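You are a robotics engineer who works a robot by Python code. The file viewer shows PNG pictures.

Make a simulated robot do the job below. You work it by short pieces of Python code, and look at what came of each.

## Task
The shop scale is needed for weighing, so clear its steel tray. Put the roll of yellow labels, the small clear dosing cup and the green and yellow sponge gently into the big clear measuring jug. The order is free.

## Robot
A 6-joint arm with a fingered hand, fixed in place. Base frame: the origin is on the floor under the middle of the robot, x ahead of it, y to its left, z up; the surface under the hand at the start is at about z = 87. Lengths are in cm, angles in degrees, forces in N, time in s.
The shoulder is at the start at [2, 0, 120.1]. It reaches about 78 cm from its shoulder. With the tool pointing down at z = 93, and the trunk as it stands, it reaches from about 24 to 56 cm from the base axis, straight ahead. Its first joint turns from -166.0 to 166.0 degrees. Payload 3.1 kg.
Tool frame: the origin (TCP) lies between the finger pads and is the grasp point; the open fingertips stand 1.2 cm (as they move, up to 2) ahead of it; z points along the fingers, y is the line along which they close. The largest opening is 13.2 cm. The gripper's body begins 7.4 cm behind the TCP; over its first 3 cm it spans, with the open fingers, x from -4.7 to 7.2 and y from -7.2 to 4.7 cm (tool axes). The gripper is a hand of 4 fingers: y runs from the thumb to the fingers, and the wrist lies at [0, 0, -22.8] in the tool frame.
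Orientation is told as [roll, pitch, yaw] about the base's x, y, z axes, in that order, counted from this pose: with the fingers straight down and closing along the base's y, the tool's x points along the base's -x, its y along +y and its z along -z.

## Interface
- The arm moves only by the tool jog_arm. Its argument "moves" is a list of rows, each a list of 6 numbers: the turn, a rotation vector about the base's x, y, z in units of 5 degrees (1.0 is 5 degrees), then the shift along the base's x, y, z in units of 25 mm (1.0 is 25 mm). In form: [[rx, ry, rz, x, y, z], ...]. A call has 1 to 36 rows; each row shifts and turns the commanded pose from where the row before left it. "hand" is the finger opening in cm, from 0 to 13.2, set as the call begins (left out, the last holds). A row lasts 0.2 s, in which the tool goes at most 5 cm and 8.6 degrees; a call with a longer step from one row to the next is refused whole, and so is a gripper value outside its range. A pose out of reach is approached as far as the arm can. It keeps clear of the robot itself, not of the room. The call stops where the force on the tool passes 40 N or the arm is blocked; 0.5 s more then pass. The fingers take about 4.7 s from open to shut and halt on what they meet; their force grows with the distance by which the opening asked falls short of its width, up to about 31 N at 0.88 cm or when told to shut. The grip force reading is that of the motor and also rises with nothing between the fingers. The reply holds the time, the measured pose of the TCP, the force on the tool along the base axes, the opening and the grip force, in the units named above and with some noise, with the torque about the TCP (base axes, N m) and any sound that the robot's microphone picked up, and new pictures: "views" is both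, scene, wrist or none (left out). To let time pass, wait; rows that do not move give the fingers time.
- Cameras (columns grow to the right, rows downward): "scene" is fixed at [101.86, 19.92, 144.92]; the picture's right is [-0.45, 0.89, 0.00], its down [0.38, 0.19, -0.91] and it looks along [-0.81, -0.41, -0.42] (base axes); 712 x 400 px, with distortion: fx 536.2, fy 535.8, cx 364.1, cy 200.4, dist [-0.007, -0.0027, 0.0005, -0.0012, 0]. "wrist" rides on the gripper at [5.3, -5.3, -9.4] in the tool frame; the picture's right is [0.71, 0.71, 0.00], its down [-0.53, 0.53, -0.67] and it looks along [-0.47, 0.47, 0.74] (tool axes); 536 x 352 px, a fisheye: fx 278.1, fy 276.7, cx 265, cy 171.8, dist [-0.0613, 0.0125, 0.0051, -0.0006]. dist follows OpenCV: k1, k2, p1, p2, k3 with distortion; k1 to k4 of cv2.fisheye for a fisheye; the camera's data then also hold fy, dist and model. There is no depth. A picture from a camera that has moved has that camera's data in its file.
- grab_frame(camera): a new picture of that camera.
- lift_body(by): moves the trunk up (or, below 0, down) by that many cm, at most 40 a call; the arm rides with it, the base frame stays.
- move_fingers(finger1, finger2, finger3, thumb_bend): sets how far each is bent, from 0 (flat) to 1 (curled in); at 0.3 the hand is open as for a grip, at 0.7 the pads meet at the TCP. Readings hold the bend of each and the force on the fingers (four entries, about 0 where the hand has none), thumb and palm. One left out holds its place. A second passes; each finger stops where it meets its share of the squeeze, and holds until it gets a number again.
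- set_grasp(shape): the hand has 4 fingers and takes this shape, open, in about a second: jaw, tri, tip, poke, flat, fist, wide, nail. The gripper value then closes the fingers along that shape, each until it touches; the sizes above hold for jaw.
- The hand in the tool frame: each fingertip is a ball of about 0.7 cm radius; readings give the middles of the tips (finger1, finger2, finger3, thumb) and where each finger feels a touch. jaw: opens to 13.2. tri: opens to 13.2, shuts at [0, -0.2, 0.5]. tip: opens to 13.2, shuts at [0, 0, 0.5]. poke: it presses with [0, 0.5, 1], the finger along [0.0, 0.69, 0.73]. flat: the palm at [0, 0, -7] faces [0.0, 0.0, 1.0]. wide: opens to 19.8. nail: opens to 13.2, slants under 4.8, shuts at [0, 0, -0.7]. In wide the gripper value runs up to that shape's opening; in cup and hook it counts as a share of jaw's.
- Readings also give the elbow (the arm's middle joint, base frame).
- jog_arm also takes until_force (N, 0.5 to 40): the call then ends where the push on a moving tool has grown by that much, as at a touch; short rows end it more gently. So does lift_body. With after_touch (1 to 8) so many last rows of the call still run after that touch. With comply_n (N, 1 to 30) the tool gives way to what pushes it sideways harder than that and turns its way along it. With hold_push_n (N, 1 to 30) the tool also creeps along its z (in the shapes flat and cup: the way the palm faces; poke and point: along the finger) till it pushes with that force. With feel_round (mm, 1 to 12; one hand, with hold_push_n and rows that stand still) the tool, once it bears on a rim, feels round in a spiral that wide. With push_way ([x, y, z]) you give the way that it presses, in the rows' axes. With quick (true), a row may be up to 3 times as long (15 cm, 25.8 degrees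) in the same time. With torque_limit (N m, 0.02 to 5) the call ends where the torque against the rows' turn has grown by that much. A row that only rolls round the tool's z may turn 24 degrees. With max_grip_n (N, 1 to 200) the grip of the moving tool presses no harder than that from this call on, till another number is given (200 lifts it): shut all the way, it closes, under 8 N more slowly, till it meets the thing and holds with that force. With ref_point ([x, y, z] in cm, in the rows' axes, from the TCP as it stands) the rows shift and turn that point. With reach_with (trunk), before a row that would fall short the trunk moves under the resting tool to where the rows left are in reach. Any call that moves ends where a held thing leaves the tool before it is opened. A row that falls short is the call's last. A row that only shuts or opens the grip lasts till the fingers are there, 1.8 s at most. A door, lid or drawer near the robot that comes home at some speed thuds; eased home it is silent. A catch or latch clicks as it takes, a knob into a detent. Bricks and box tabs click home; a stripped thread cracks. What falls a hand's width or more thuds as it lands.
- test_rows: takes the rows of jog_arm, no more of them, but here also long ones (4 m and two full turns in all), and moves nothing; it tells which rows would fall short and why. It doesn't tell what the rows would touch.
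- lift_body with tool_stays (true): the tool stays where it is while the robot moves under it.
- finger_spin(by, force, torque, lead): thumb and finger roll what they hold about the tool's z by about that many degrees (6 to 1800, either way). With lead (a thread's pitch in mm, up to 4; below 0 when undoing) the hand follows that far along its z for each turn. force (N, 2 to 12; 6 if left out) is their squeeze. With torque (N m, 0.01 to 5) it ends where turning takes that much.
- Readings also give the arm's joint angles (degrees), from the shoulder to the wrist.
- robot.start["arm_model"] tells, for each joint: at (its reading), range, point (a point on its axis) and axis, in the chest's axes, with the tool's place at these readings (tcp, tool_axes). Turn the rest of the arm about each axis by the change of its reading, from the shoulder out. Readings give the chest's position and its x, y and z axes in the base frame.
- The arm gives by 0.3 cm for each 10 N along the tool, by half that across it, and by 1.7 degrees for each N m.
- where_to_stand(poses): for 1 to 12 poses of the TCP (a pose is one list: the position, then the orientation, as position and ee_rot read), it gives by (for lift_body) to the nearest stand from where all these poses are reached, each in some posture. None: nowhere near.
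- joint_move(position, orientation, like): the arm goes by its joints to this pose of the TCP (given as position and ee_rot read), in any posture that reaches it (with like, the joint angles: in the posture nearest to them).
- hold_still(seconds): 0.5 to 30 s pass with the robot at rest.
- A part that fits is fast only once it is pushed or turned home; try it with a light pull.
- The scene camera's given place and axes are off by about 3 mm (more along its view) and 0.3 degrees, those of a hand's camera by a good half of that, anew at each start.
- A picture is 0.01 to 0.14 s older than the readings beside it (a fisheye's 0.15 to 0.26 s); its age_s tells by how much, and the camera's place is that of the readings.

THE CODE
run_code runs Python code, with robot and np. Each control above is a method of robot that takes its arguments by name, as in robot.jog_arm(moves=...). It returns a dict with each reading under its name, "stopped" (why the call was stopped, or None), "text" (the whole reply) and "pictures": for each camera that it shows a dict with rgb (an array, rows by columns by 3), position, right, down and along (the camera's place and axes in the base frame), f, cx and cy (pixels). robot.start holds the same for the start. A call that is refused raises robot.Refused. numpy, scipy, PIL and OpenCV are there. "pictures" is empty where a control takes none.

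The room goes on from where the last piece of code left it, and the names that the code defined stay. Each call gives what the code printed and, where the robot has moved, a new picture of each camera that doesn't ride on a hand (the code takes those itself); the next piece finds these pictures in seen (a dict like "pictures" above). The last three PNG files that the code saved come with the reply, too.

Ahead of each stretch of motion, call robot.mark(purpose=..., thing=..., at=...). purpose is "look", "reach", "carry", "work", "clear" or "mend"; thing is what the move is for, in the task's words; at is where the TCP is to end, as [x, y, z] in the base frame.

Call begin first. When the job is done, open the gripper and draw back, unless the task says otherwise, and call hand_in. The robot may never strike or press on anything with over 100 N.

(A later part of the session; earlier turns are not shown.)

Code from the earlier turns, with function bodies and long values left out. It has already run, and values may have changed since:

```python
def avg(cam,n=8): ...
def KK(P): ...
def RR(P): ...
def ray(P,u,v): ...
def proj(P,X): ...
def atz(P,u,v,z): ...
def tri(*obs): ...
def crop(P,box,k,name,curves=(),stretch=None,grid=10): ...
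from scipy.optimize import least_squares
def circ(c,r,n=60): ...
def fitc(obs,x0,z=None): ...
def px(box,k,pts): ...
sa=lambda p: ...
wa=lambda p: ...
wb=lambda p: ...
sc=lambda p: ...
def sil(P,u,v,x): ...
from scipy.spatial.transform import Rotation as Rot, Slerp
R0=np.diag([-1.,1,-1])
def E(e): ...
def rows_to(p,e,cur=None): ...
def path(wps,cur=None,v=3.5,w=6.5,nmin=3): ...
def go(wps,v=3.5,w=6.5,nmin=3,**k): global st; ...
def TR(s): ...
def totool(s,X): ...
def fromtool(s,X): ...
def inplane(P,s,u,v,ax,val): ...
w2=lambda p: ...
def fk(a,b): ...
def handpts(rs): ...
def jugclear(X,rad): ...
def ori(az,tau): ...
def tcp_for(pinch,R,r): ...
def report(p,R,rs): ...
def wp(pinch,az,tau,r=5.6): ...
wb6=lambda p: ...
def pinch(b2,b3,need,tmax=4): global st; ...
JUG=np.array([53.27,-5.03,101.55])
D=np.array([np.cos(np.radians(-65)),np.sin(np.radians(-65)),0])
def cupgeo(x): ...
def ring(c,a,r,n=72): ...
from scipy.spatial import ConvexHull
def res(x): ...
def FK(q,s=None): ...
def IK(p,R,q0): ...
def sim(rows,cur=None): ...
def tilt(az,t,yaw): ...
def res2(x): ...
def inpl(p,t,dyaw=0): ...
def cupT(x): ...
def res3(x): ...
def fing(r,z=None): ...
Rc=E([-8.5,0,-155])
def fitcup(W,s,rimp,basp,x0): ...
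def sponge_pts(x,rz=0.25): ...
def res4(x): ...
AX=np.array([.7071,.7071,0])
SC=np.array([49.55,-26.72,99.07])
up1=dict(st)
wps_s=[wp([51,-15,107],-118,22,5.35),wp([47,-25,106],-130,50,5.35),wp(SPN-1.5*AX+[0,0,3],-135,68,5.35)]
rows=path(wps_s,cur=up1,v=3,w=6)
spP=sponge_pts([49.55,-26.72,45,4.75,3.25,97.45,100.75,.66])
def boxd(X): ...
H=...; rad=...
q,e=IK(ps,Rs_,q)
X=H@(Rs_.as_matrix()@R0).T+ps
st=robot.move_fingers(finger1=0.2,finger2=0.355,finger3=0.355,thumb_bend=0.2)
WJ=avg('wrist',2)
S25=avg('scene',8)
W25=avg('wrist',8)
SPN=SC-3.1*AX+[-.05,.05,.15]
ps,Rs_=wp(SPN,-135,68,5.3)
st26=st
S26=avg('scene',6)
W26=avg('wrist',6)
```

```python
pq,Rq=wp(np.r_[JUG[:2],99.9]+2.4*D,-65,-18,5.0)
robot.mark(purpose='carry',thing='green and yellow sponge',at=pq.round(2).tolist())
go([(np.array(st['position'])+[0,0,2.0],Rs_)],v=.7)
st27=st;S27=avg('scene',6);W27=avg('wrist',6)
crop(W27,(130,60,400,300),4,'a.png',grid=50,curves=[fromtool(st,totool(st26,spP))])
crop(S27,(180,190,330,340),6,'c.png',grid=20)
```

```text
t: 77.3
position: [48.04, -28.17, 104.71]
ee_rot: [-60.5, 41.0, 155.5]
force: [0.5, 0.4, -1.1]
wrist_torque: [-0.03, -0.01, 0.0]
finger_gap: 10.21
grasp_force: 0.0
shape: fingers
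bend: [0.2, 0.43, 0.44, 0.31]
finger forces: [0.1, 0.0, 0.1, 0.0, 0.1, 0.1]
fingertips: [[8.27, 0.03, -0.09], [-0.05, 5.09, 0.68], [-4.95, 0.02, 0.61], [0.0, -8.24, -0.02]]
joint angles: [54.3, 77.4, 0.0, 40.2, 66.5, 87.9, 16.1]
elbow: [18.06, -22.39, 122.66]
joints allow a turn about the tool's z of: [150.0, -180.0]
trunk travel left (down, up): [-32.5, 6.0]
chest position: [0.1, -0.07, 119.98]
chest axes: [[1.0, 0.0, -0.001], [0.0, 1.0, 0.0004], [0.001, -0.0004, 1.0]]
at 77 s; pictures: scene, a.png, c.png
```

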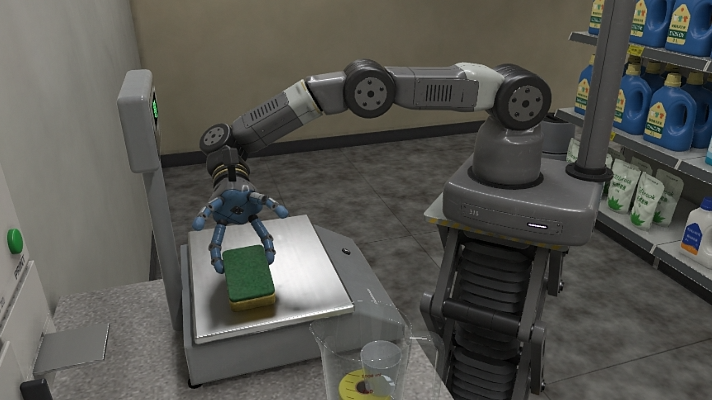

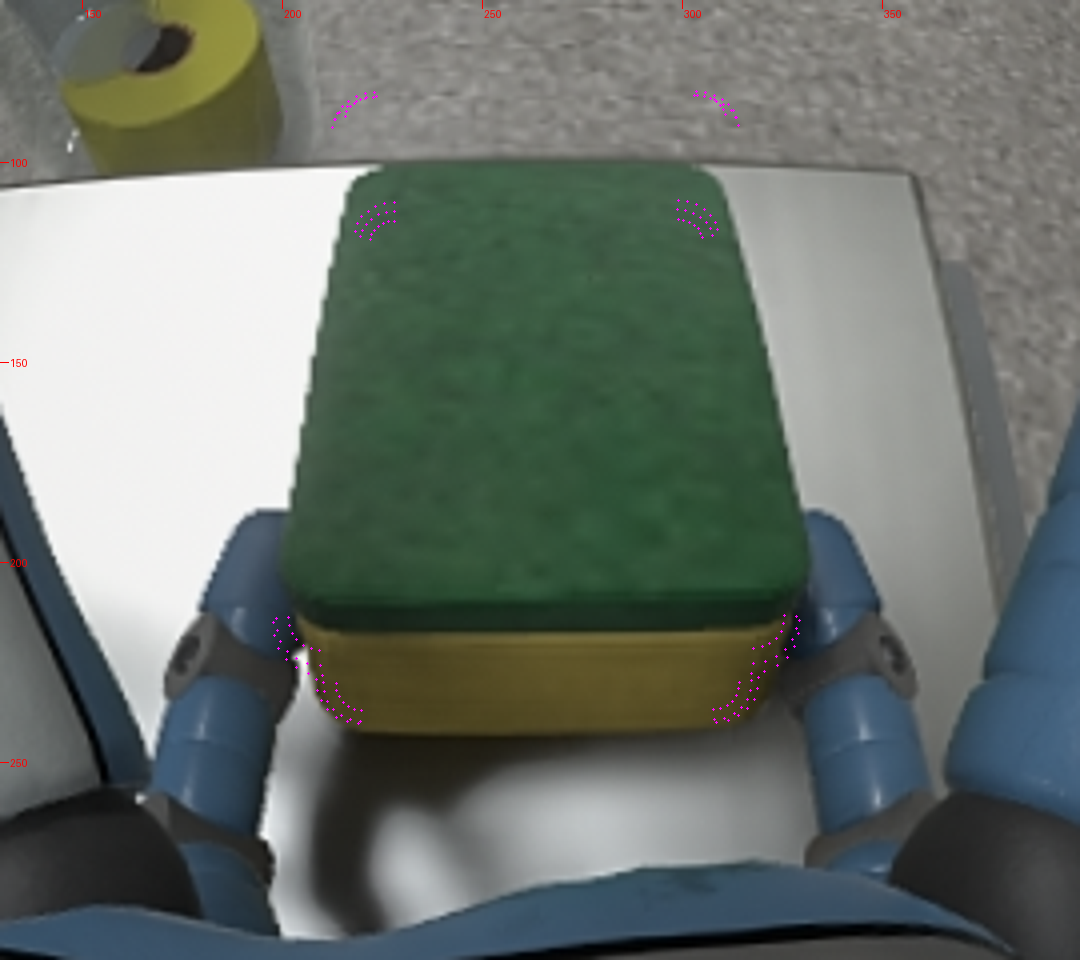

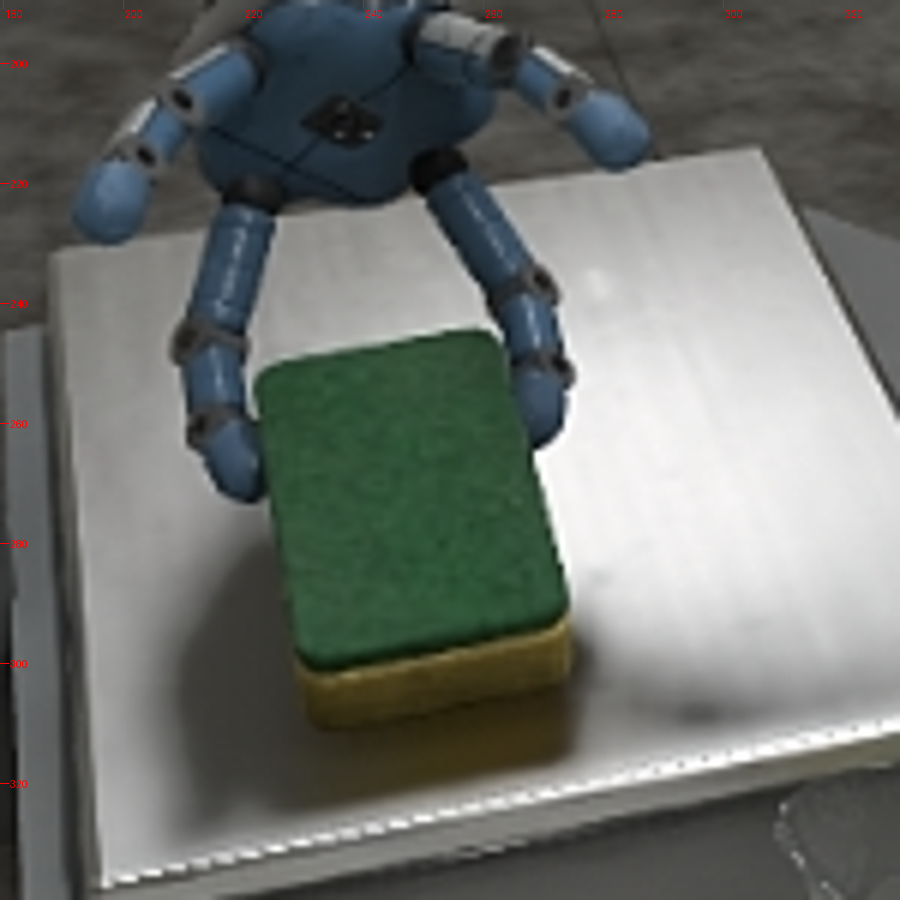

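```python
st=robot.move_fingers(finger2=0.48,finger3=0.48);print(st['text'])
st28=st;S28=avg('scene',6);W28=avg('wrist',6)
crop(W28,(130,60,400,300),4,'a.png',grid=50)
crop(S28,(180,190,330,340),6,'c.png',grid=20)
```

```text
t: 78.1
position: [48.04, -28.17, 104.71]
ee_rot: [-60.5, 41.0, 155.5]
force: [0.4, 0.3, -0.1]
mean force: [-0.08, -0.06, -0.2]
wrist_torque: [0.02, 0.02, -0.03]
finger_gap: 10.21
grasp_force: 0.0
shape: fingers
bend: [0.2, 0.44, 0.45, 0.31]
finger forces: [0.0, 0.1, 0.0, 0.0, 0.0, 0.1]
fingertips: [[8.27, 0.03, -0.09], [0.03, 4.92, 0.69], [-4.81, 0.09, 0.64], [0.0, -8.24, -0.02]]
joint angles: [54.3, 77.4, 0.0, 40.1, 66.5, 88.0, 16.1]
elbow: [18.06, -22.39, 122.66]
trunk travel left (down, up): [-32.5, 6.0]
chest position: [0.1, -0.08, 119.98]
chest axes: [[1.0, 0.0, -0.0011], [0.0, 1.0, 0.0005], [0.0011, -0.0005, 1.0]]
at 78 s; pictures: scene, a.png, c.png
```

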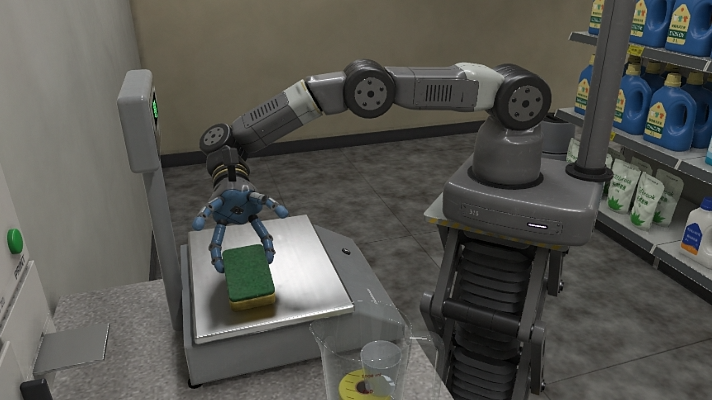

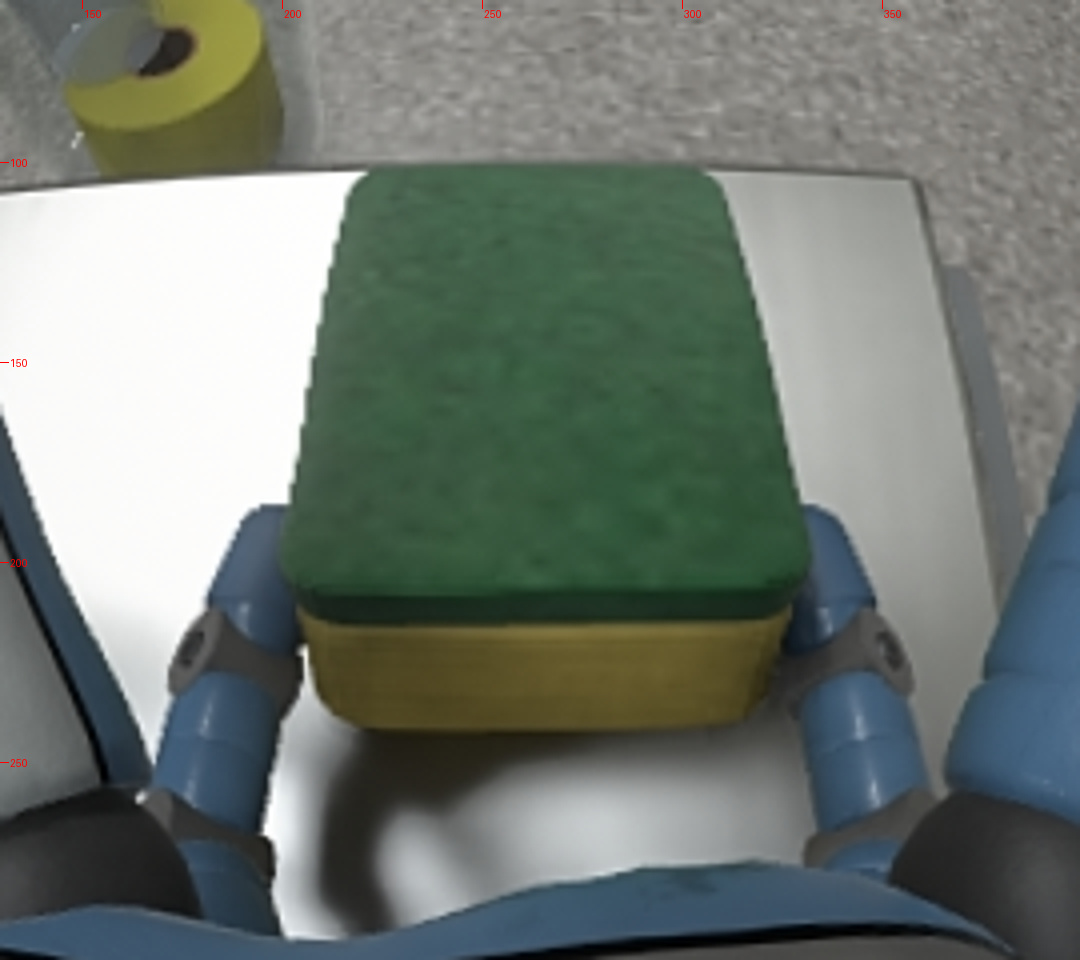

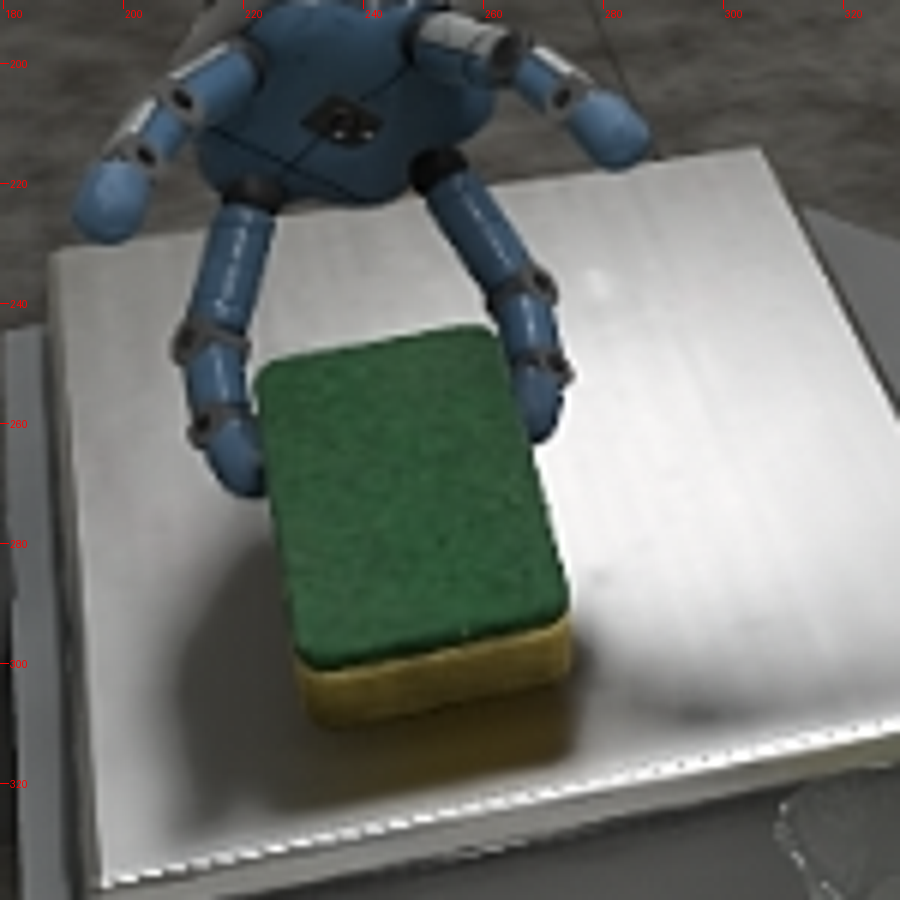

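```python
pin=fromtool(st,st['fingertips'])[1:3].mean(0);print(pin)
wps=[wp([pin[0],pin[1]+.3,104.2],-135,48,4.87),wp([pin[0]-.3,pin[1]+1.3,106.2],-132,28,4.87)]
print(robot.test_rows(moves=path(wps,v=1,w=4.5))['text'])
go(wps,v=1,w=4.5)
st29=st;S29=avg('scene',6);W29=avg('wrist',6)
print(fromtool(st,st['fingertips']).round(2))
crop(W29,(130,60,400,300),4,'a.png',grid=50)
crop(S29,(180,170,330,340),6,'c.png',grid=20)
```

```text
[ 47.62420721 -28.70003137 101.24943168]
every row is in reach
fingertips at the last pose, as now bent (base frame): [[56.9, -25.5, 111.1], [49.9, -29.8, 106.2], [44.8, -25.2, 106.3], [48.2, -17.7, 111.1]]
t: 81.3
position: [49.23, -25.43, 108.39]
ee_rot: [-20.6, 19.1, 179.4]
force: [0.0, -0.4, 0.6]
wrist_torque: [0.0, -0.01, 0.01]
finger_gap: 10.21
grasp_force: 0.0
shape: fingers
bend: [0.2, 0.44, 0.45, 0.31]
finger forces: [0.0, 0.0, 0.0, 0.0, 0.0, 0.0]
fingertips: [[8.27, 0.03, -0.09], [0.03, 4.92, 0.69], [-4.81, 0.09, 0.64], [0.0, -8.24, -0.02]]
joint angles: [39.8, 57.4, 0.0, 46.9, 28.6, 76.5, 40.4]
elbow: [21.4, -15.93, 132.01]
joints allow a turn about the tool's z of: [130.0, -210.0]
trunk travel left (down, up): [-32.5, 6.0]
chest position: [0.13, -0.05, 119.97]
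chest axes: [[1.0, 0.0, -0.0013], [0.0, 1.0, 0.0002], [0.0013, -0.0002, 1.0]]
[[ 57.02 -25.57 111.17]
 [ 49.99 -29.8  106.15]
 [ 44.89 -25.24 106.22]
 [ 48.36 -17.71 111.15]]
at 81 s; pictures: scene, a.png, c.png
```

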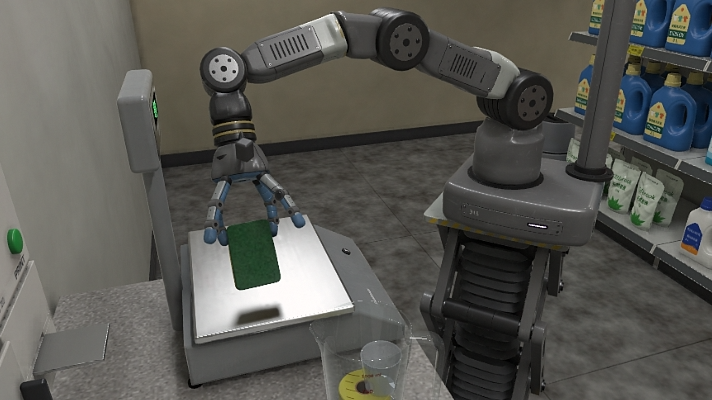

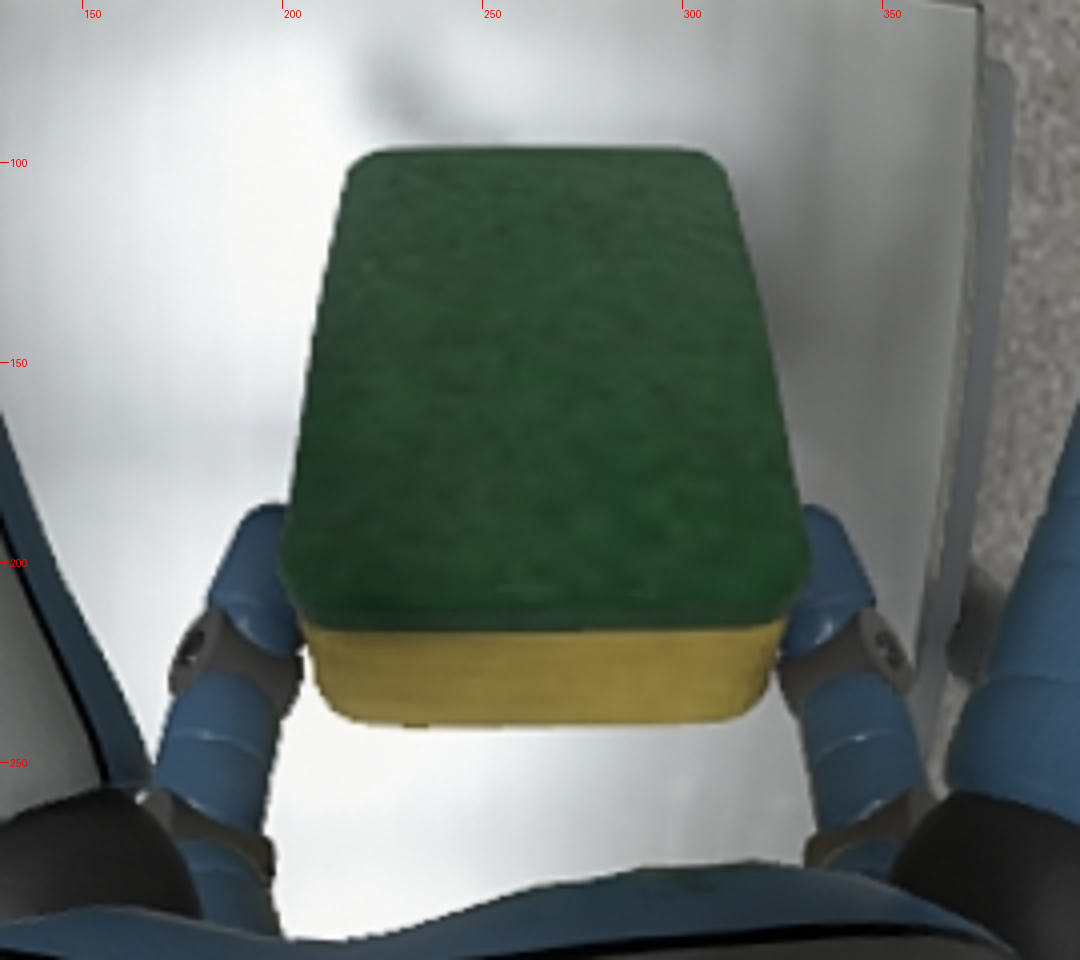

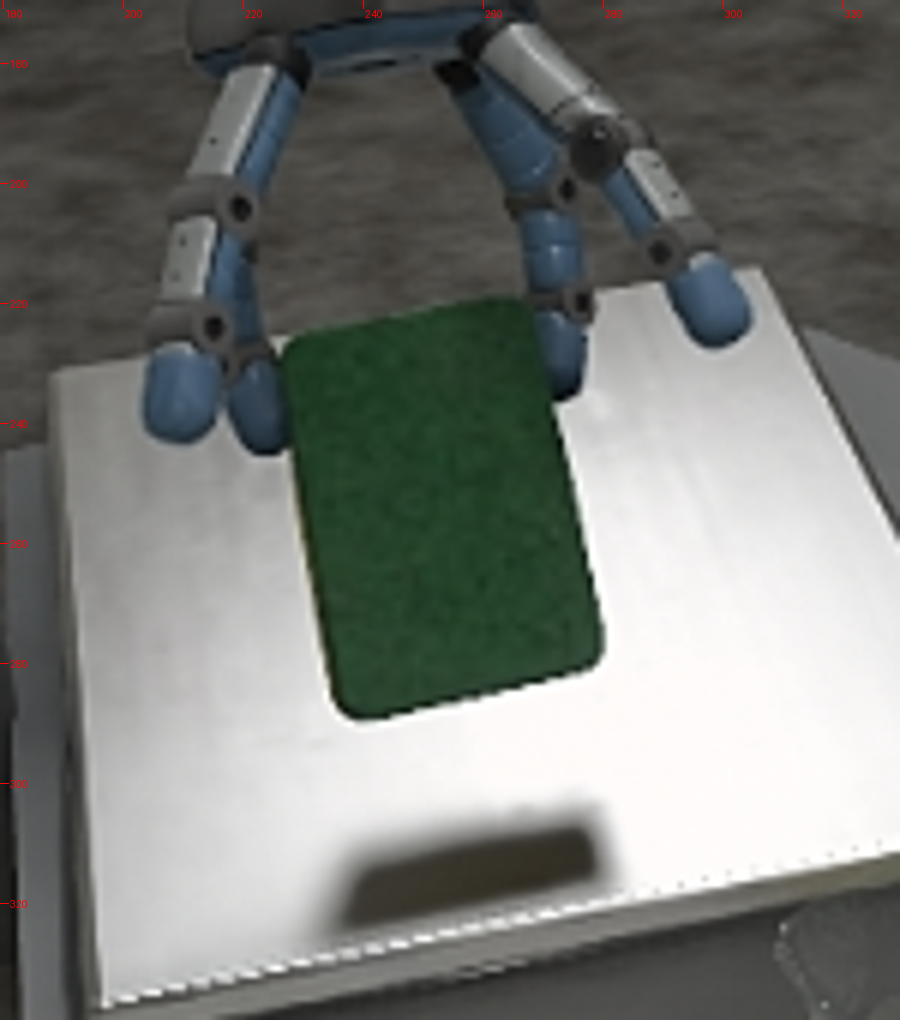

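```python
eL=np.array([1,1,0])/2**.5;eU=np.array([-1,1,0])/2**.5;eZ=np.array([0,0,1.])
def spT(x,dims=(4.72,3.23,1.62),rc=.66,rz=.25):
    l,u,z,ph,ro,ya=x[:6]
    Rm=Rot.from_rotvec(eZ*ya,degrees=True).as_matrix()@Rot.from_rotvec(eU*ro,degrees=True).as_matrix()
    ax=Rm@(eZ*np.cos(np.radians(ph))-eU*np.sin(np.radians(ph)));la=Rm@eL;n=np.cross(ax,la);n*=-np.sign(n@eU)
    B=sponge_pts([0,0,0,dims[0],dims[1],-dims[2],dims[2],rc],rz);c=l*eL+u*eU+z*eZ
    return B@np.array([ax,la,n])+c,c,ax,la,n
def fitsp(s,obs,x0):
    def f(x):
        X=fromtool(s,spT(x)[0]);out=[]
        for P,pts,k,o in obs:
            eq=ConvexHull(proj(P,X)+(x[6:8] if o else 0)).equations;out+=[k*(eq[:,:2]@p+eq[:,2]).max() for p in pts]
        return out+[(x[6]-2)*.05,x[7]*.05,x[4]*.01,x[5]*.02]
    r=least_squares(f,x0);print(r.x.round(2),np.round(r.fun,2));return r.x
xs=fitsp(st29,[(W29,px((130,60),4,[(390,146),(540,144),(690,146),(727,170),(770,370),(812,565),(780,665),(755,712),(720,723),(540,727),(365,725),(320,698),(279,560),(312,360),(348,168)]),.06,False),(S29,px((180,170),6,[(277,355),(295,332),(400,311),(510,294),(533,315),(570,480),(607,650),(590,672),(480,700),(365,722),(333,700),(305,530)]),.14,True)],[0,3.5,3.7,8,0,0,2,0])
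XT,cS,axS,laS,nS=spT(xs)
crop(W29,(130,60,400,300),4,'a.png',grid=50,curves=[fromtool(st29,XT)])
# cup in jug from the picture taken on the way out
print('cup rim',fitc([(WJ,px((160,0),4,[(235,305),(280,205),(390,162),(500,212),(556,320),(510,425),(400,470),(290,430)])),(S25,px((120,100),3,[(722,765),(843,762),(783,721),(783,807)]))],[52.3,-3,97.4,2.7]))
print('jug rim',fitc([(WJ,px((160,0),4,[(470,55),(300,85),(650,112),(780,200),(850,295),(900,460),(60,310),(58,570),(112,665)]))],[53.3,-5,101.5,5.9],z=101.55))
```

```text
[-0.16  3.13  3.49  8.3  -1.08  0.93  1.29 -0.21] [-0.04  0.   -0.01  0.02  0.01  0.01 -0.03 -0.02  0.    0.04 -0.01 -0.06
  0.03  0.04  0.   -0.05  0.06  0.09  0.01 -0.12 -0.07  0.04  0.08  0.06
 -0.03  0.02 -0.1  -0.04 -0.01 -0.01  0.02]
cup rim (array([52.39, -3.17, 97.35,  2.67]), array([-0.14, -0.11, -0.03, -0.09,  0.07,  0.1 ,  0.12,  0.02, -0.27,
        0.19,  0.02,  0.12]))
jug rim (array([ 53.28,  -5.02, 101.55,   5.95]), array([ 0.09,  0.02, -0.07, -0.03, -0.03,  0.06, -0.02,  0.  , -0.01,
        0.  ]))
at 81 s; pictures: a.png
```

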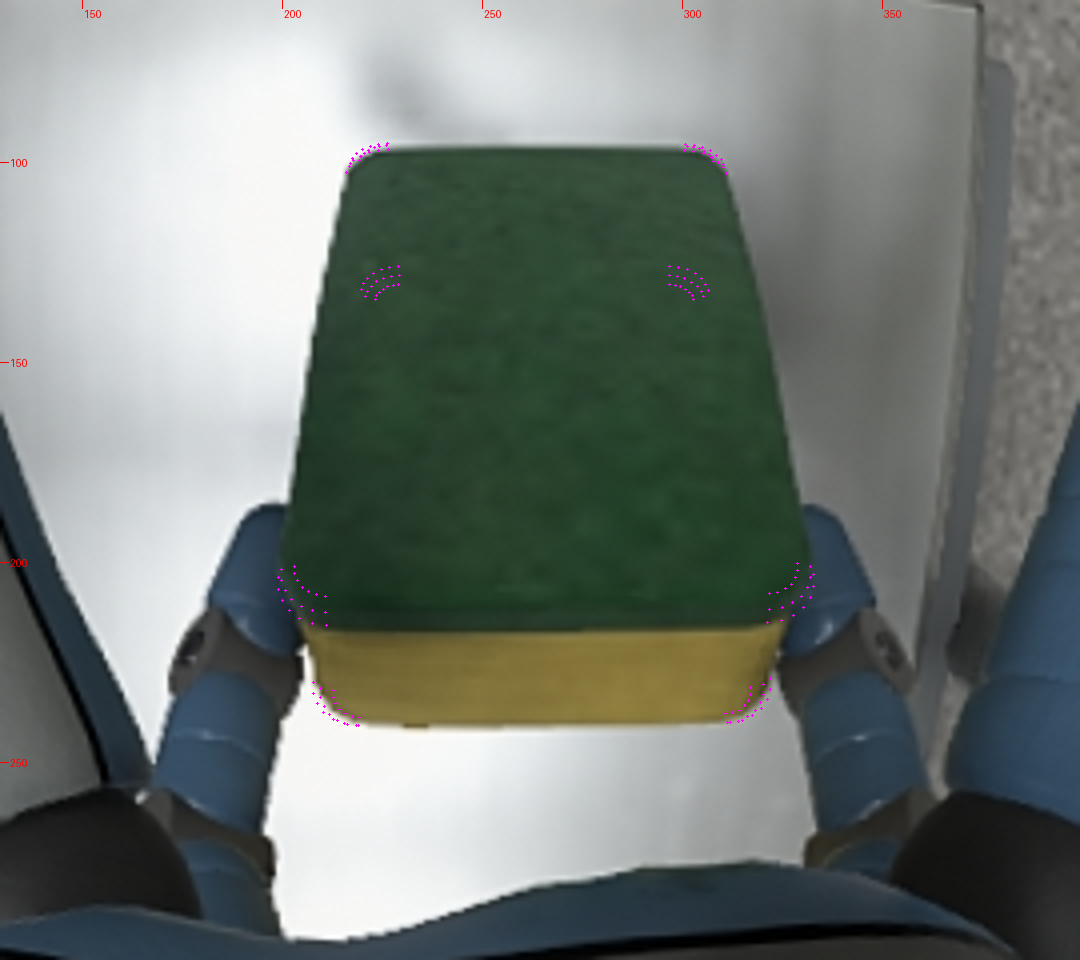

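```python
def sp_pose(d,zb,lean=0,side=0):
    # sponge foot centre d cm toward the spout, at height zb; lean: top toward the spout
    Rq=ori(-65,-xs[3]+lean); foot=cS+axS*4.72; foot=foot-eL*(foot@eL)*.5
    return (np.r_[JUG[:2],zb]+d*D+side*np.cross([0,0,1],D)-Rq.as_matrix()@R0@foot,Rq)
pq,Rq=sp_pose(2.2,92.3,0);print(pq,report(pq,Rq,[8.3,4.87,4.87,8.3]),report(pq,Rq,[8.3,5.4,5.4,8.3]))
robot.mark(purpose='carry',thing='green and yellow sponge',at=pq.round(2).tolist())
wps=[wp([48,-21,110.5],-115,16,4.87),wp([52,-11.5,111.5],-82,-1,4.87),sp_pose(2.4,102.8,0)]
rows=path(wps,v=2.5,w=5.5);print(len(rows),robot.test_rows(moves=rows)['text'])
ok=True
for p_,R_,q,e in sim(rows):
    X=XT@(R_.as_matrix()@R0).T+p_;print(q.round(0),round(e,2),X[:,2].min().round(1),jugclear(X,0).min().round(1));ok&=e<.05 and jugclear(X,0).min()>.8 and q[3]>15
assert ok
go(wps,v=2.5,w=5.5)
st30=st;S30=avg('scene',8);W30=avg('wrist',8)
crop(W30,(110,0,420,300),4,'a.png',grid=50,curves=[fromtool(st,XT),circ(JUG,5.9)])
crop(S30,(270,200,470,400),6,'c.png',grid=20,stretch=(0,200),curves=[fromtool(st,XT)])
```

```text
[ 52.78256891  -3.70927461 100.01792859] {'f2.1': 0.17, 'f2.2': 0.17, 'f3.1': 0.36, 'f3.2': 0.36} {'f2.1': -0.06, 'f2.2': -0.1, 'f3.1': 0.11, 'f3.2': 0.09}
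19 every row is in reach
fingertips at the last pose, as now bent (base frame): [[55.6, 3.9, 109.7], [57.4, -5.6, 110.3], [51.1, -8.5, 110.4], [45.0, -1.1, 109.6]]
[39. 57.  0. 46. 28. 77. 41.] 0.0 99.5 10.5
[38. 56. -0. 46. 26. 78. 41.] 0.0 100.0 10.0
[36. 55.  0. 47. 25. 79. 41.] 0.0 100.5 9.5
[35. 54.  0. 47. 23. 80. 41.] 0.0 101.3 8.8
[32. 53. -0. 47. 20. 81. 41.] 0.0 102.0 8.2
[30. 52. -0. 47. 18. 82. 40.] 0.0 102.7 7.5
[27. 50. -0. 50. 15. 82. 39.] 0.0 102.9 6.6
[24. 49. -0. 51. 12. 81. 37.] 0.0 103.0 5.6
[21. 48. -0. 52. 10. 81. 35.] 0.0 103.1 4.2
[17. 48. -0. 52.  7. 81. 33.] 0.0 103.3 3.1
[14. 48. -0. 51.  4. 81. 32.] 0.0 103.4 2.5
[11. 48. -0. 51.  1. 81. 30.] 0.0 103.6 2.6
[ 8. 48. -0. 51. -1. 80. 28.] 0.0 103.7 2.3
[ 6. 48. -0. 52. -3. 79. 26.] 0.0 103.6 2.1
[ 5. 48. -0. 53. -5. 78. 25.] 0.0 103.4 2.0
[ 3. 47. -0. 54. -6. 76. 24.] 0.0 103.2 1.7
[ 2. 47. -0. 55. -7. 75. 23.] 0.0 103.0 1.6
[ 2. 47. -0. 56. -7. 73. 22.] 0.0 102.9 1.6
[ 1. 47. -0. 57. -8. 73. 21.] 0.0 102.8 1.6
t: 86.2
position: [52.77, -3.86, 110.41]
ee_rot: [5.6, -5.8, -110.4]
force: [-1.1, 0.8, -1.1]
wrist_torque: [0.0, -0.02, 0.01]
finger_gap: 10.21
grasp_force: 0.0
shape: fingers
bend: [0.2, 0.44, 0.45, 0.31]
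finger forces: [0.0, 0.0, 0.0, 0.1, 0.1, 0.1]
fingertips: [[8.27, 0.03, -0.09], [0.03, 4.92, 0.69], [-4.81, 0.09, 0.64], [0.0, -8.24, -0.02]]
joint angles: [1.2, 46.6, 0.0, 57.5, -7.6, 72.5, 20.8]
elbow: [24.29, -0.63, 136.47]
joints allow a turn about the tool's z of: [150.0, -190.0]
trunk travel left (down, up): [-32.5, 6.0]
chest position: [0.22, -0.01, 120.07]
chest axes: [[1.0, 0.0, -0.0015], [0.0, 1.0, -0.0006], [0.0015, 0.0006, 1.0]]
at 86 s; pictures: scene, a.png, c.png
```

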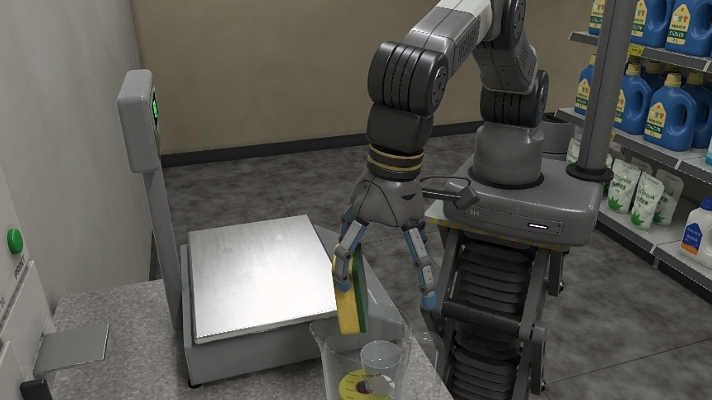

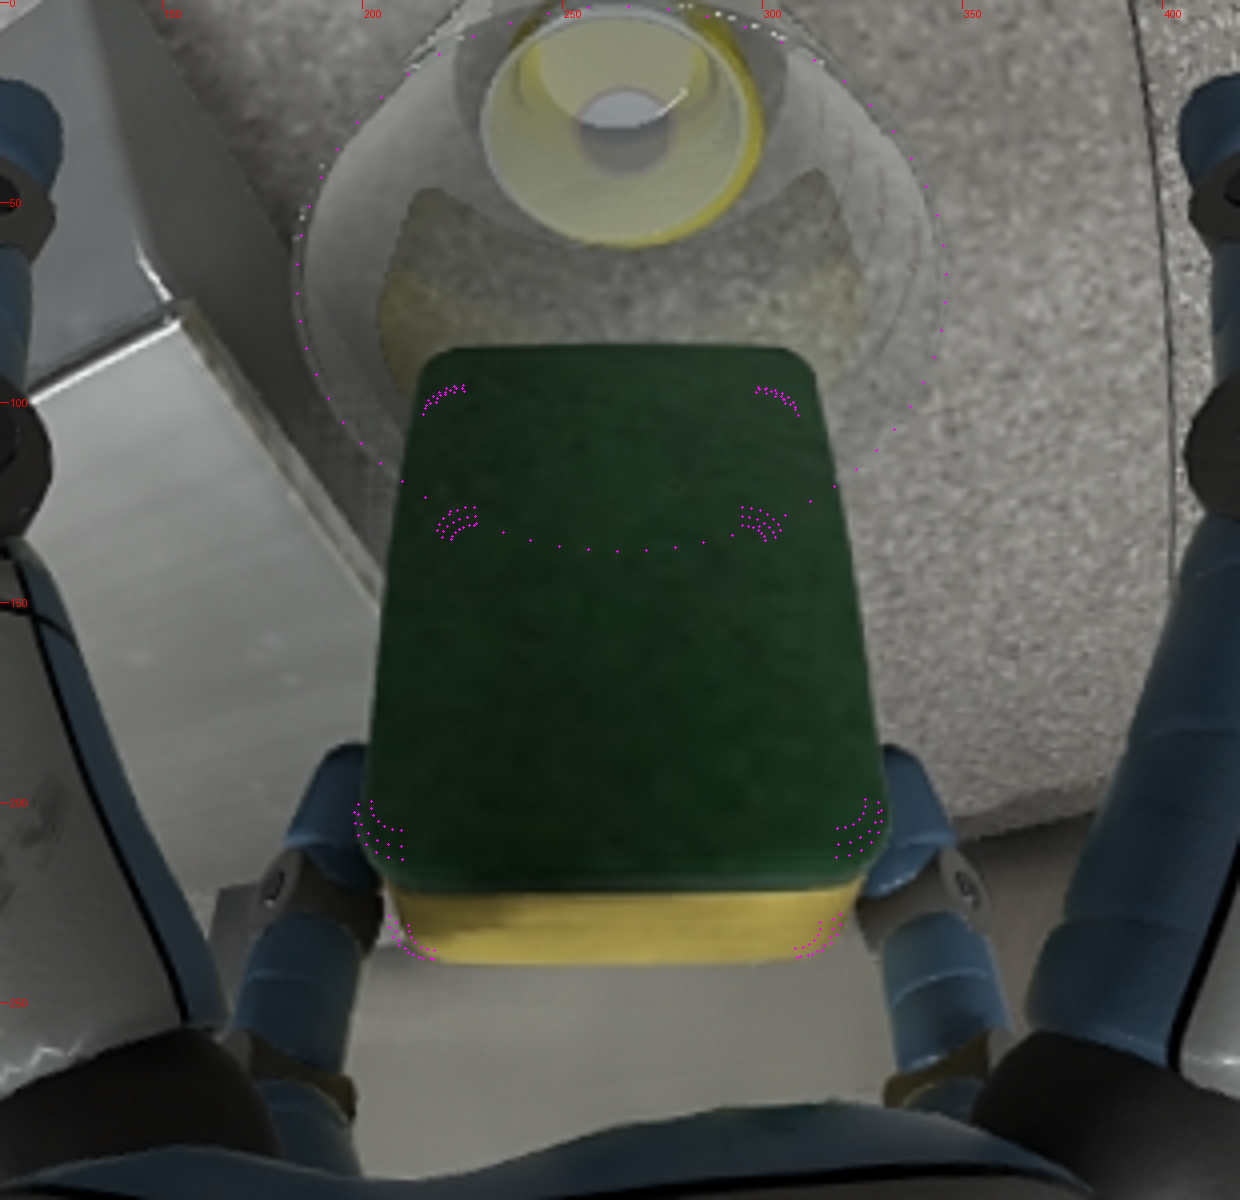

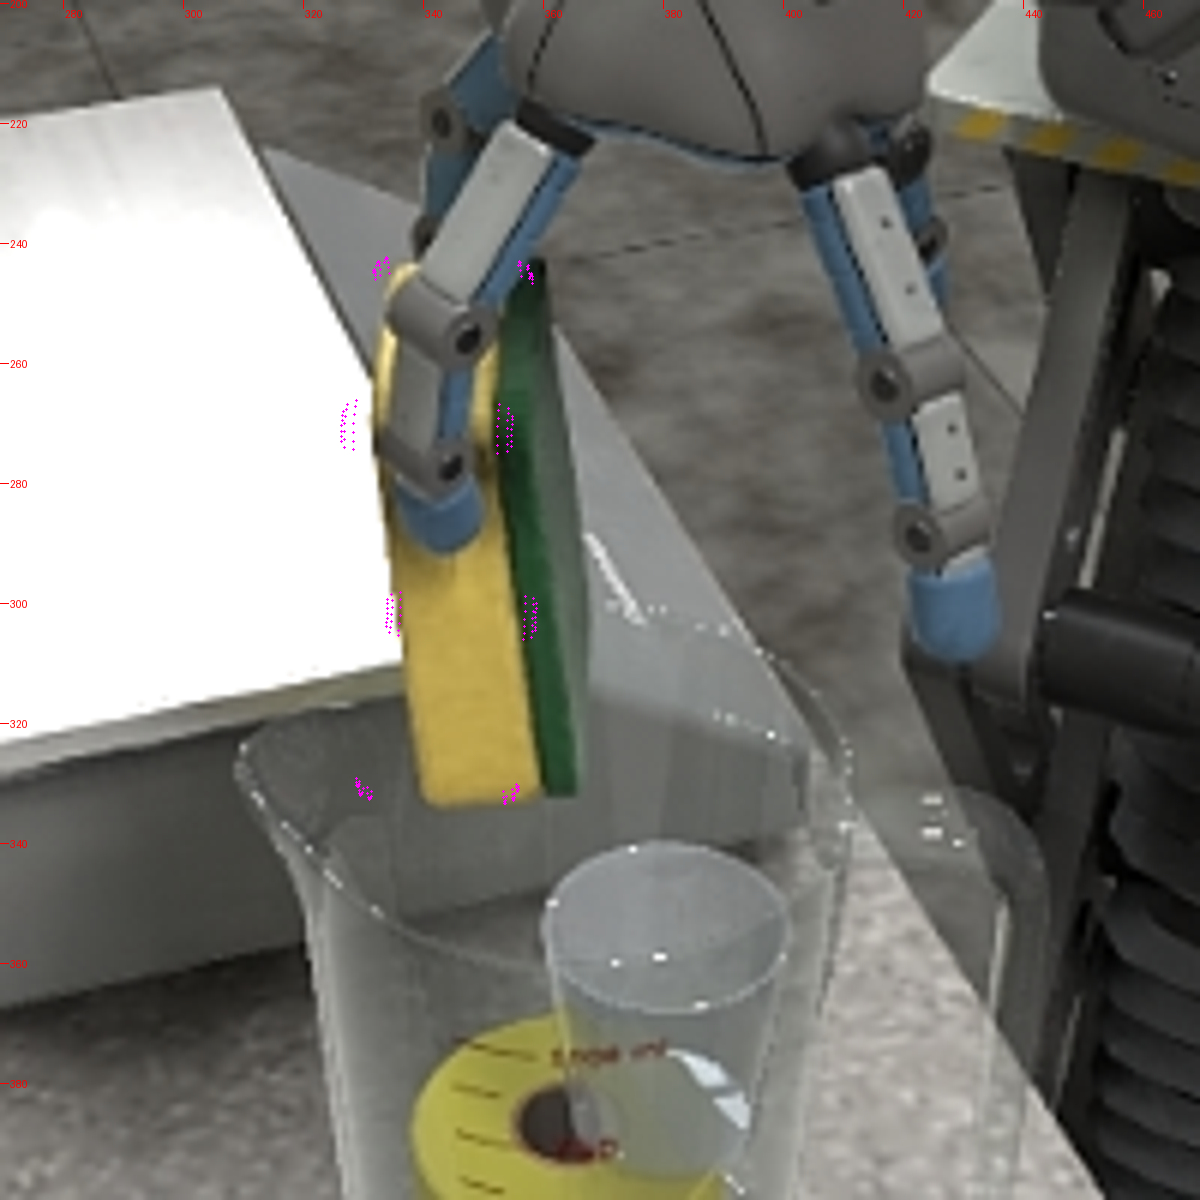

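```python
def fitsp(s,obs,x0,ox=2.3):
    def f(x):
        X=fromtool(s,spT(x,dims=(4.72,3.23,x[8]))[0]);out=[]
        for P,pts,k,o in obs:
            eq=ConvexHull(proj(P,X)+(x[6:8] if o else 0)).equations;out+=[k*(eq[:,:2]@p+eq[:,2]).max() for p in pts]
        return out+[(x[6]-ox)*.1,x[7]*.05,x[4]*.01,x[5]*.02]
    r=least_squares(f,x0);print(r.x.round(2),np.round(r.fun,2));return r.x
xs=fitsp(st30,[(W30,px((110,0),4,[(462,347),(620,344),(775,346),(815,372),(855,600),(890,830),(852,930),(810,962),(620,965),(445,964),(403,935),(361,825),(386,600),(421,372)]),.06,False),(S30,px((270,200),6,[(373,400),(392,580),(420,785),(440,809),(575,796),(587,640),(570,450),(546,262),(402,264)]),.12,True)],[0,3,3.5,13,0,0,2,0,1.6])
TH=xs[8];XT,cS,axS,laS,nS=spT(xs,dims=(4.72,3.23,TH))
ft=fromtool(st30,cS+axS*4.72);print('foot',ft,(ft-JUG)@D,(ft-JUG)@np.cross([0,0,1],D))
go([sp_pose(2.45,98.3,2)],v=1.1,w=2)
st31=st;S31=avg('scene',8);W31=avg('wrist',8)
ft=fromtool(st,cS+axS*4.72);print('foot',ft,(ft-JUG)@D,(ft-JUG)@np.cross([0,0,1],D))
crop(W31,(110,0,420,300),4,'a.png',grid=50,curves=[fromtool(st,XT),circ(JUG,5.9)])
crop(S31,(270,200,470,400),6,'c.png',grid=20,stretch=(0,200),curves=[fromtool(st,XT)])
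```

```text
[-0.02  2.57  3.14 13.97 -0.03 -1.71  2.01  1.    1.66] [ 0.09  0.07 -0.02  0.01 -0.   -0.06 -0.03  0.07  0.06 -0.   -0.03 -0.11
  0.03  0.06 -0.05 -0.04  0.04  0.04 -0.01 -0.07 -0.01  0.01  0.01 -0.03
  0.05 -0.   -0.03]
foot [ 53.74912684  -6.16283326 102.9641541 ] 1.2291833575694615 -0.044519631882879086
t: 88.0
position: [52.91, -4.54, 105.72]
ee_rot: [8.6, -8.6, -110.3]
force: [0.3, -0.4, -0.8]
wrist_torque: [0.0, 0.0, 0.03]
finger_gap: 10.21
grasp_force: 0.0
shape: fingers
bend: [0.2, 0.44, 0.45, 0.31]
finger forces: [0.1, 0.0, 0.0, 0.1, 0.0, 0.0]
fingertips: [[8.27, 0.03, -0.09], [0.03, 4.92, 0.69], [-4.81, 0.09, 0.64], [0.0, -8.24, -0.02]]
joint angles: [0.4, 48.0, 0.0, 66.0, -12.4, 61.1, 24.8]
elbow: [24.53, 0.01, 135.89]
joints allow a turn about the tool's z of: [140.0, -190.0]
trunk travel left (down, up): [-32.5, 6.0]
chest position: [0.22, -0.01, 120.06]
chest axes: [[1.0, 0.0, -0.0015], [0.0, 1.0, -0.0007], [0.0015, 0.0007, 1.0]]
foot [54.14333084 -7.30315547 98.47112296] 2.4292640706159148 -0.16917047001617533
at 88 s; pictures: scene, a.png, c.png
```

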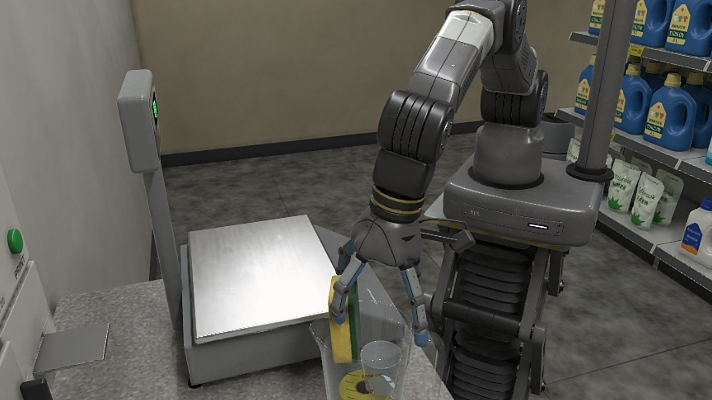

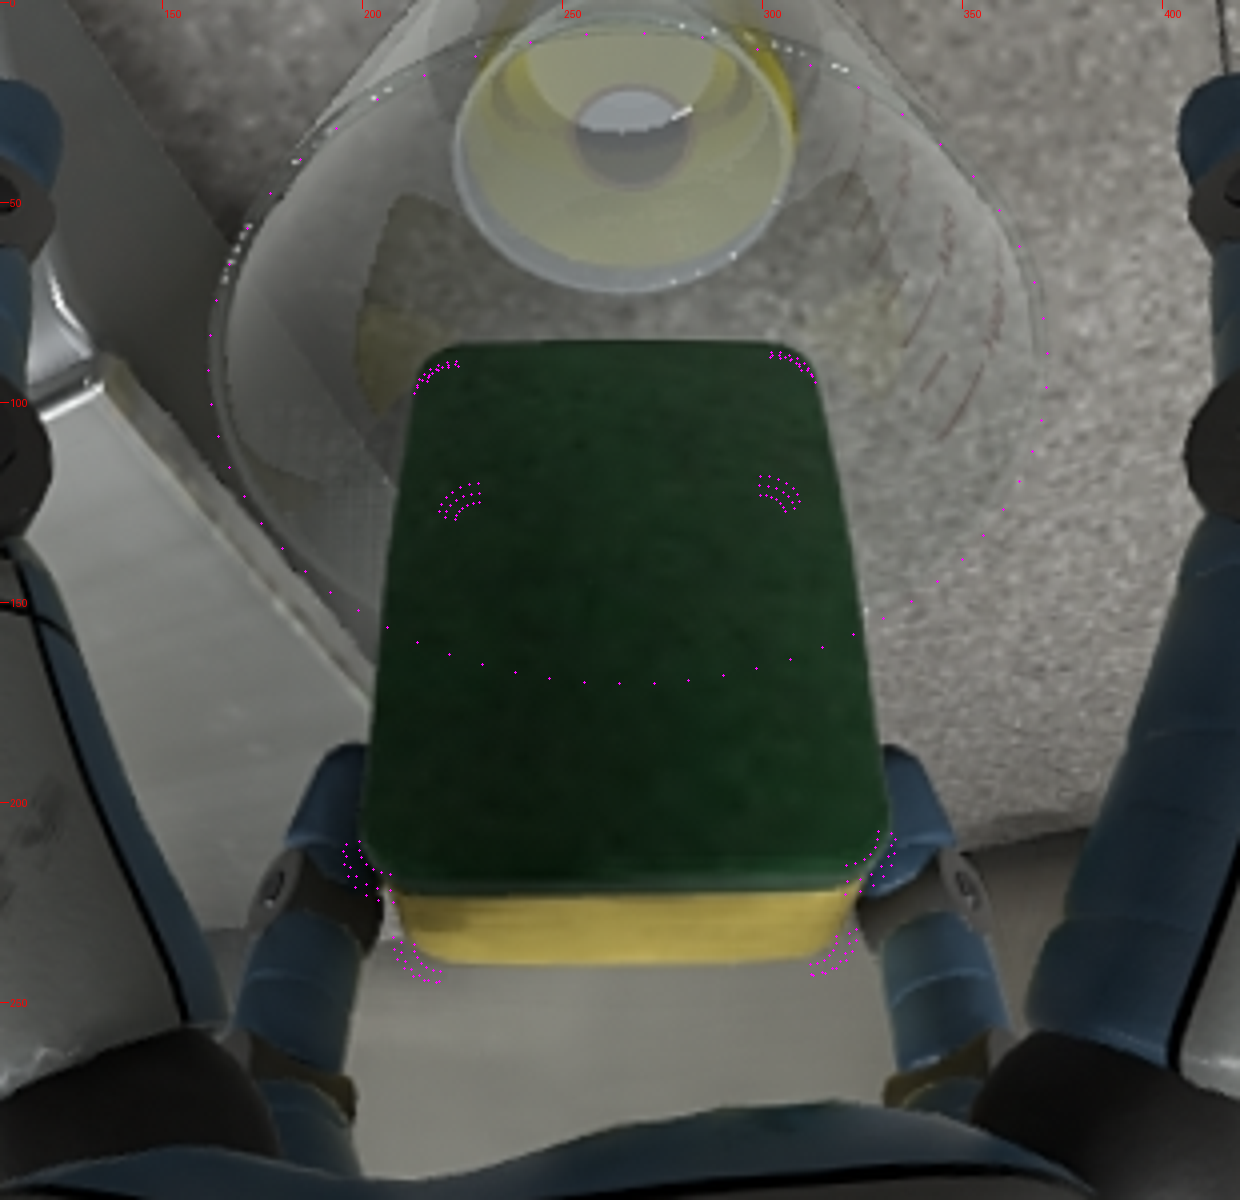

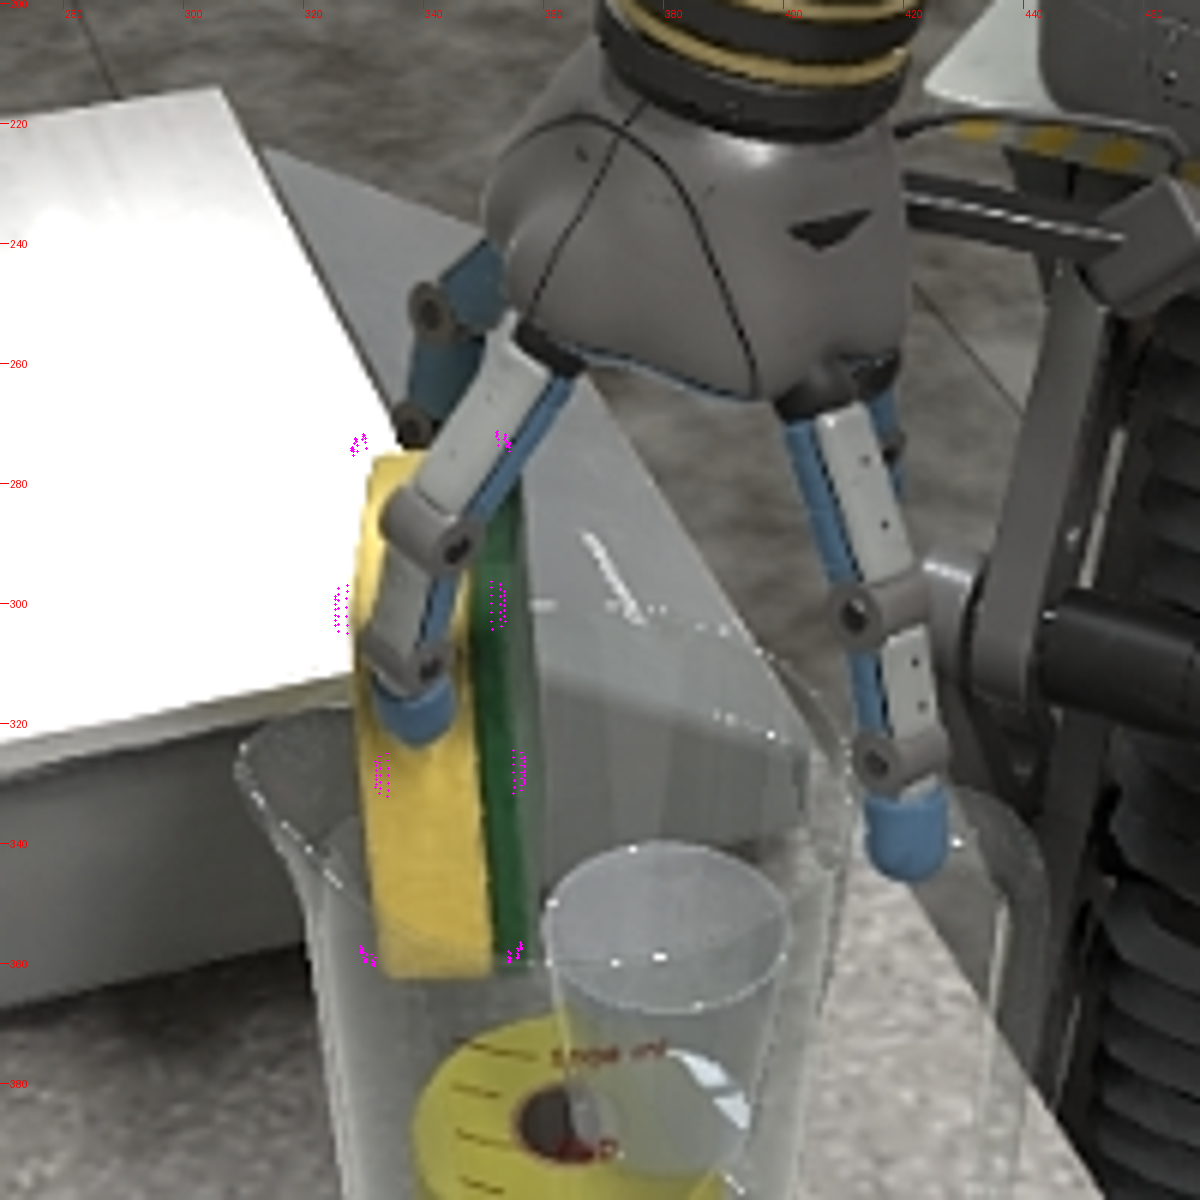

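```python
for zb,d,ln in [(93.2,2.2,1.5),(92.7,2.15,1.5),(92.3,2.15,1.0)]:
    pq,Rq=sp_pose(d,zb,ln,.05);print(zb,report(pq,Rq,[8.3,4.9,4.85,8.3]),report(pq,Rq,[8.3,5.4,5.4,8.3]))
go([sp_pose(2.5,96.9,2,.08),sp_pose(2.25,93.6,1.5,.08)],v=.6,until_force=2)
st32=st;S32=avg('scene',8);W32=avg('wrist',8)
ft=fromtool(st,cS+axS*4.72);print('foot',ft,(ft-JUG)@D,(ft-JUG)@np.cross([0,0,1],D))
crop(W32,(110,0,420,300),4,'a.png',grid=50)
crop(S32,(270,200,470,400),6,'c.png',grid=20,stretch=(0,200))
```

```text
93.2 {'f2.1': 0.43, 'f2.2': 0.2, 'f3.1': 0.53, 'f3.2': 0.36} {'f2.1': 0.38, 'f2.2': -0.14, 'f3.1': 0.44, 'f3.2': -0.01}
92.7 {'f2.1': 0.11, 'f2.2': 0.07, 'f3.1': 0.24, 'f3.2': 0.23} {'f2.1': -0.04, 'f2.2': -0.22, 'f3.1': 0.05, 'f3.2': -0.09}
92.3 {'f2.1': -0.0, 'f2.2': -0.0, 'f3.1': 0.15, 'f3.2': 0.15} {'f2.1': -0.24, 'f2.2': -0.25, 'f3.1': -0.12, 'f3.2': -0.12}
t: 91.0
position: [53.13, -4.2, 100.7]
ee_rot: [9.0, -8.8, -110.7]
force: [0.1, -0.3, -0.1]
wrist_torque: [0.03, 0.01, 0.0]
finger_gap: 10.21
grasp_force: 0.1
shape: fingers
bend: [0.2, 0.44, 0.45, 0.31]
finger forces: [0.0, 0.0, 0.0, 0.0, 0.0, 0.0]
fingertips: [[8.27, 0.03, -0.09], [0.03, 4.92, 0.69], [-4.81, 0.09, 0.64], [0.0, -8.24, -0.02]]
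joint angles: [-0.1, 52.7, 0.0, 68.1, -13.9, 54.5, 27.8]
elbow: [26.31, 0.09, 134.09]
joints allow a turn about the tool's z of: [140.0, -200.0]
trunk travel left (down, up): [-32.5, 6.0]
chest position: [0.22, -0.0, 120.06]
chest axes: [[1.0, 0.0, -0.0015], [0.0, 1.0, -0.0007], [0.0015, 0.0007, 1.0]]
foot [54.38475132 -7.01168339 93.47349412] 2.267129348877766 0.1728122092497309
at 91 s; pictures: scene, a.png, c.png
```

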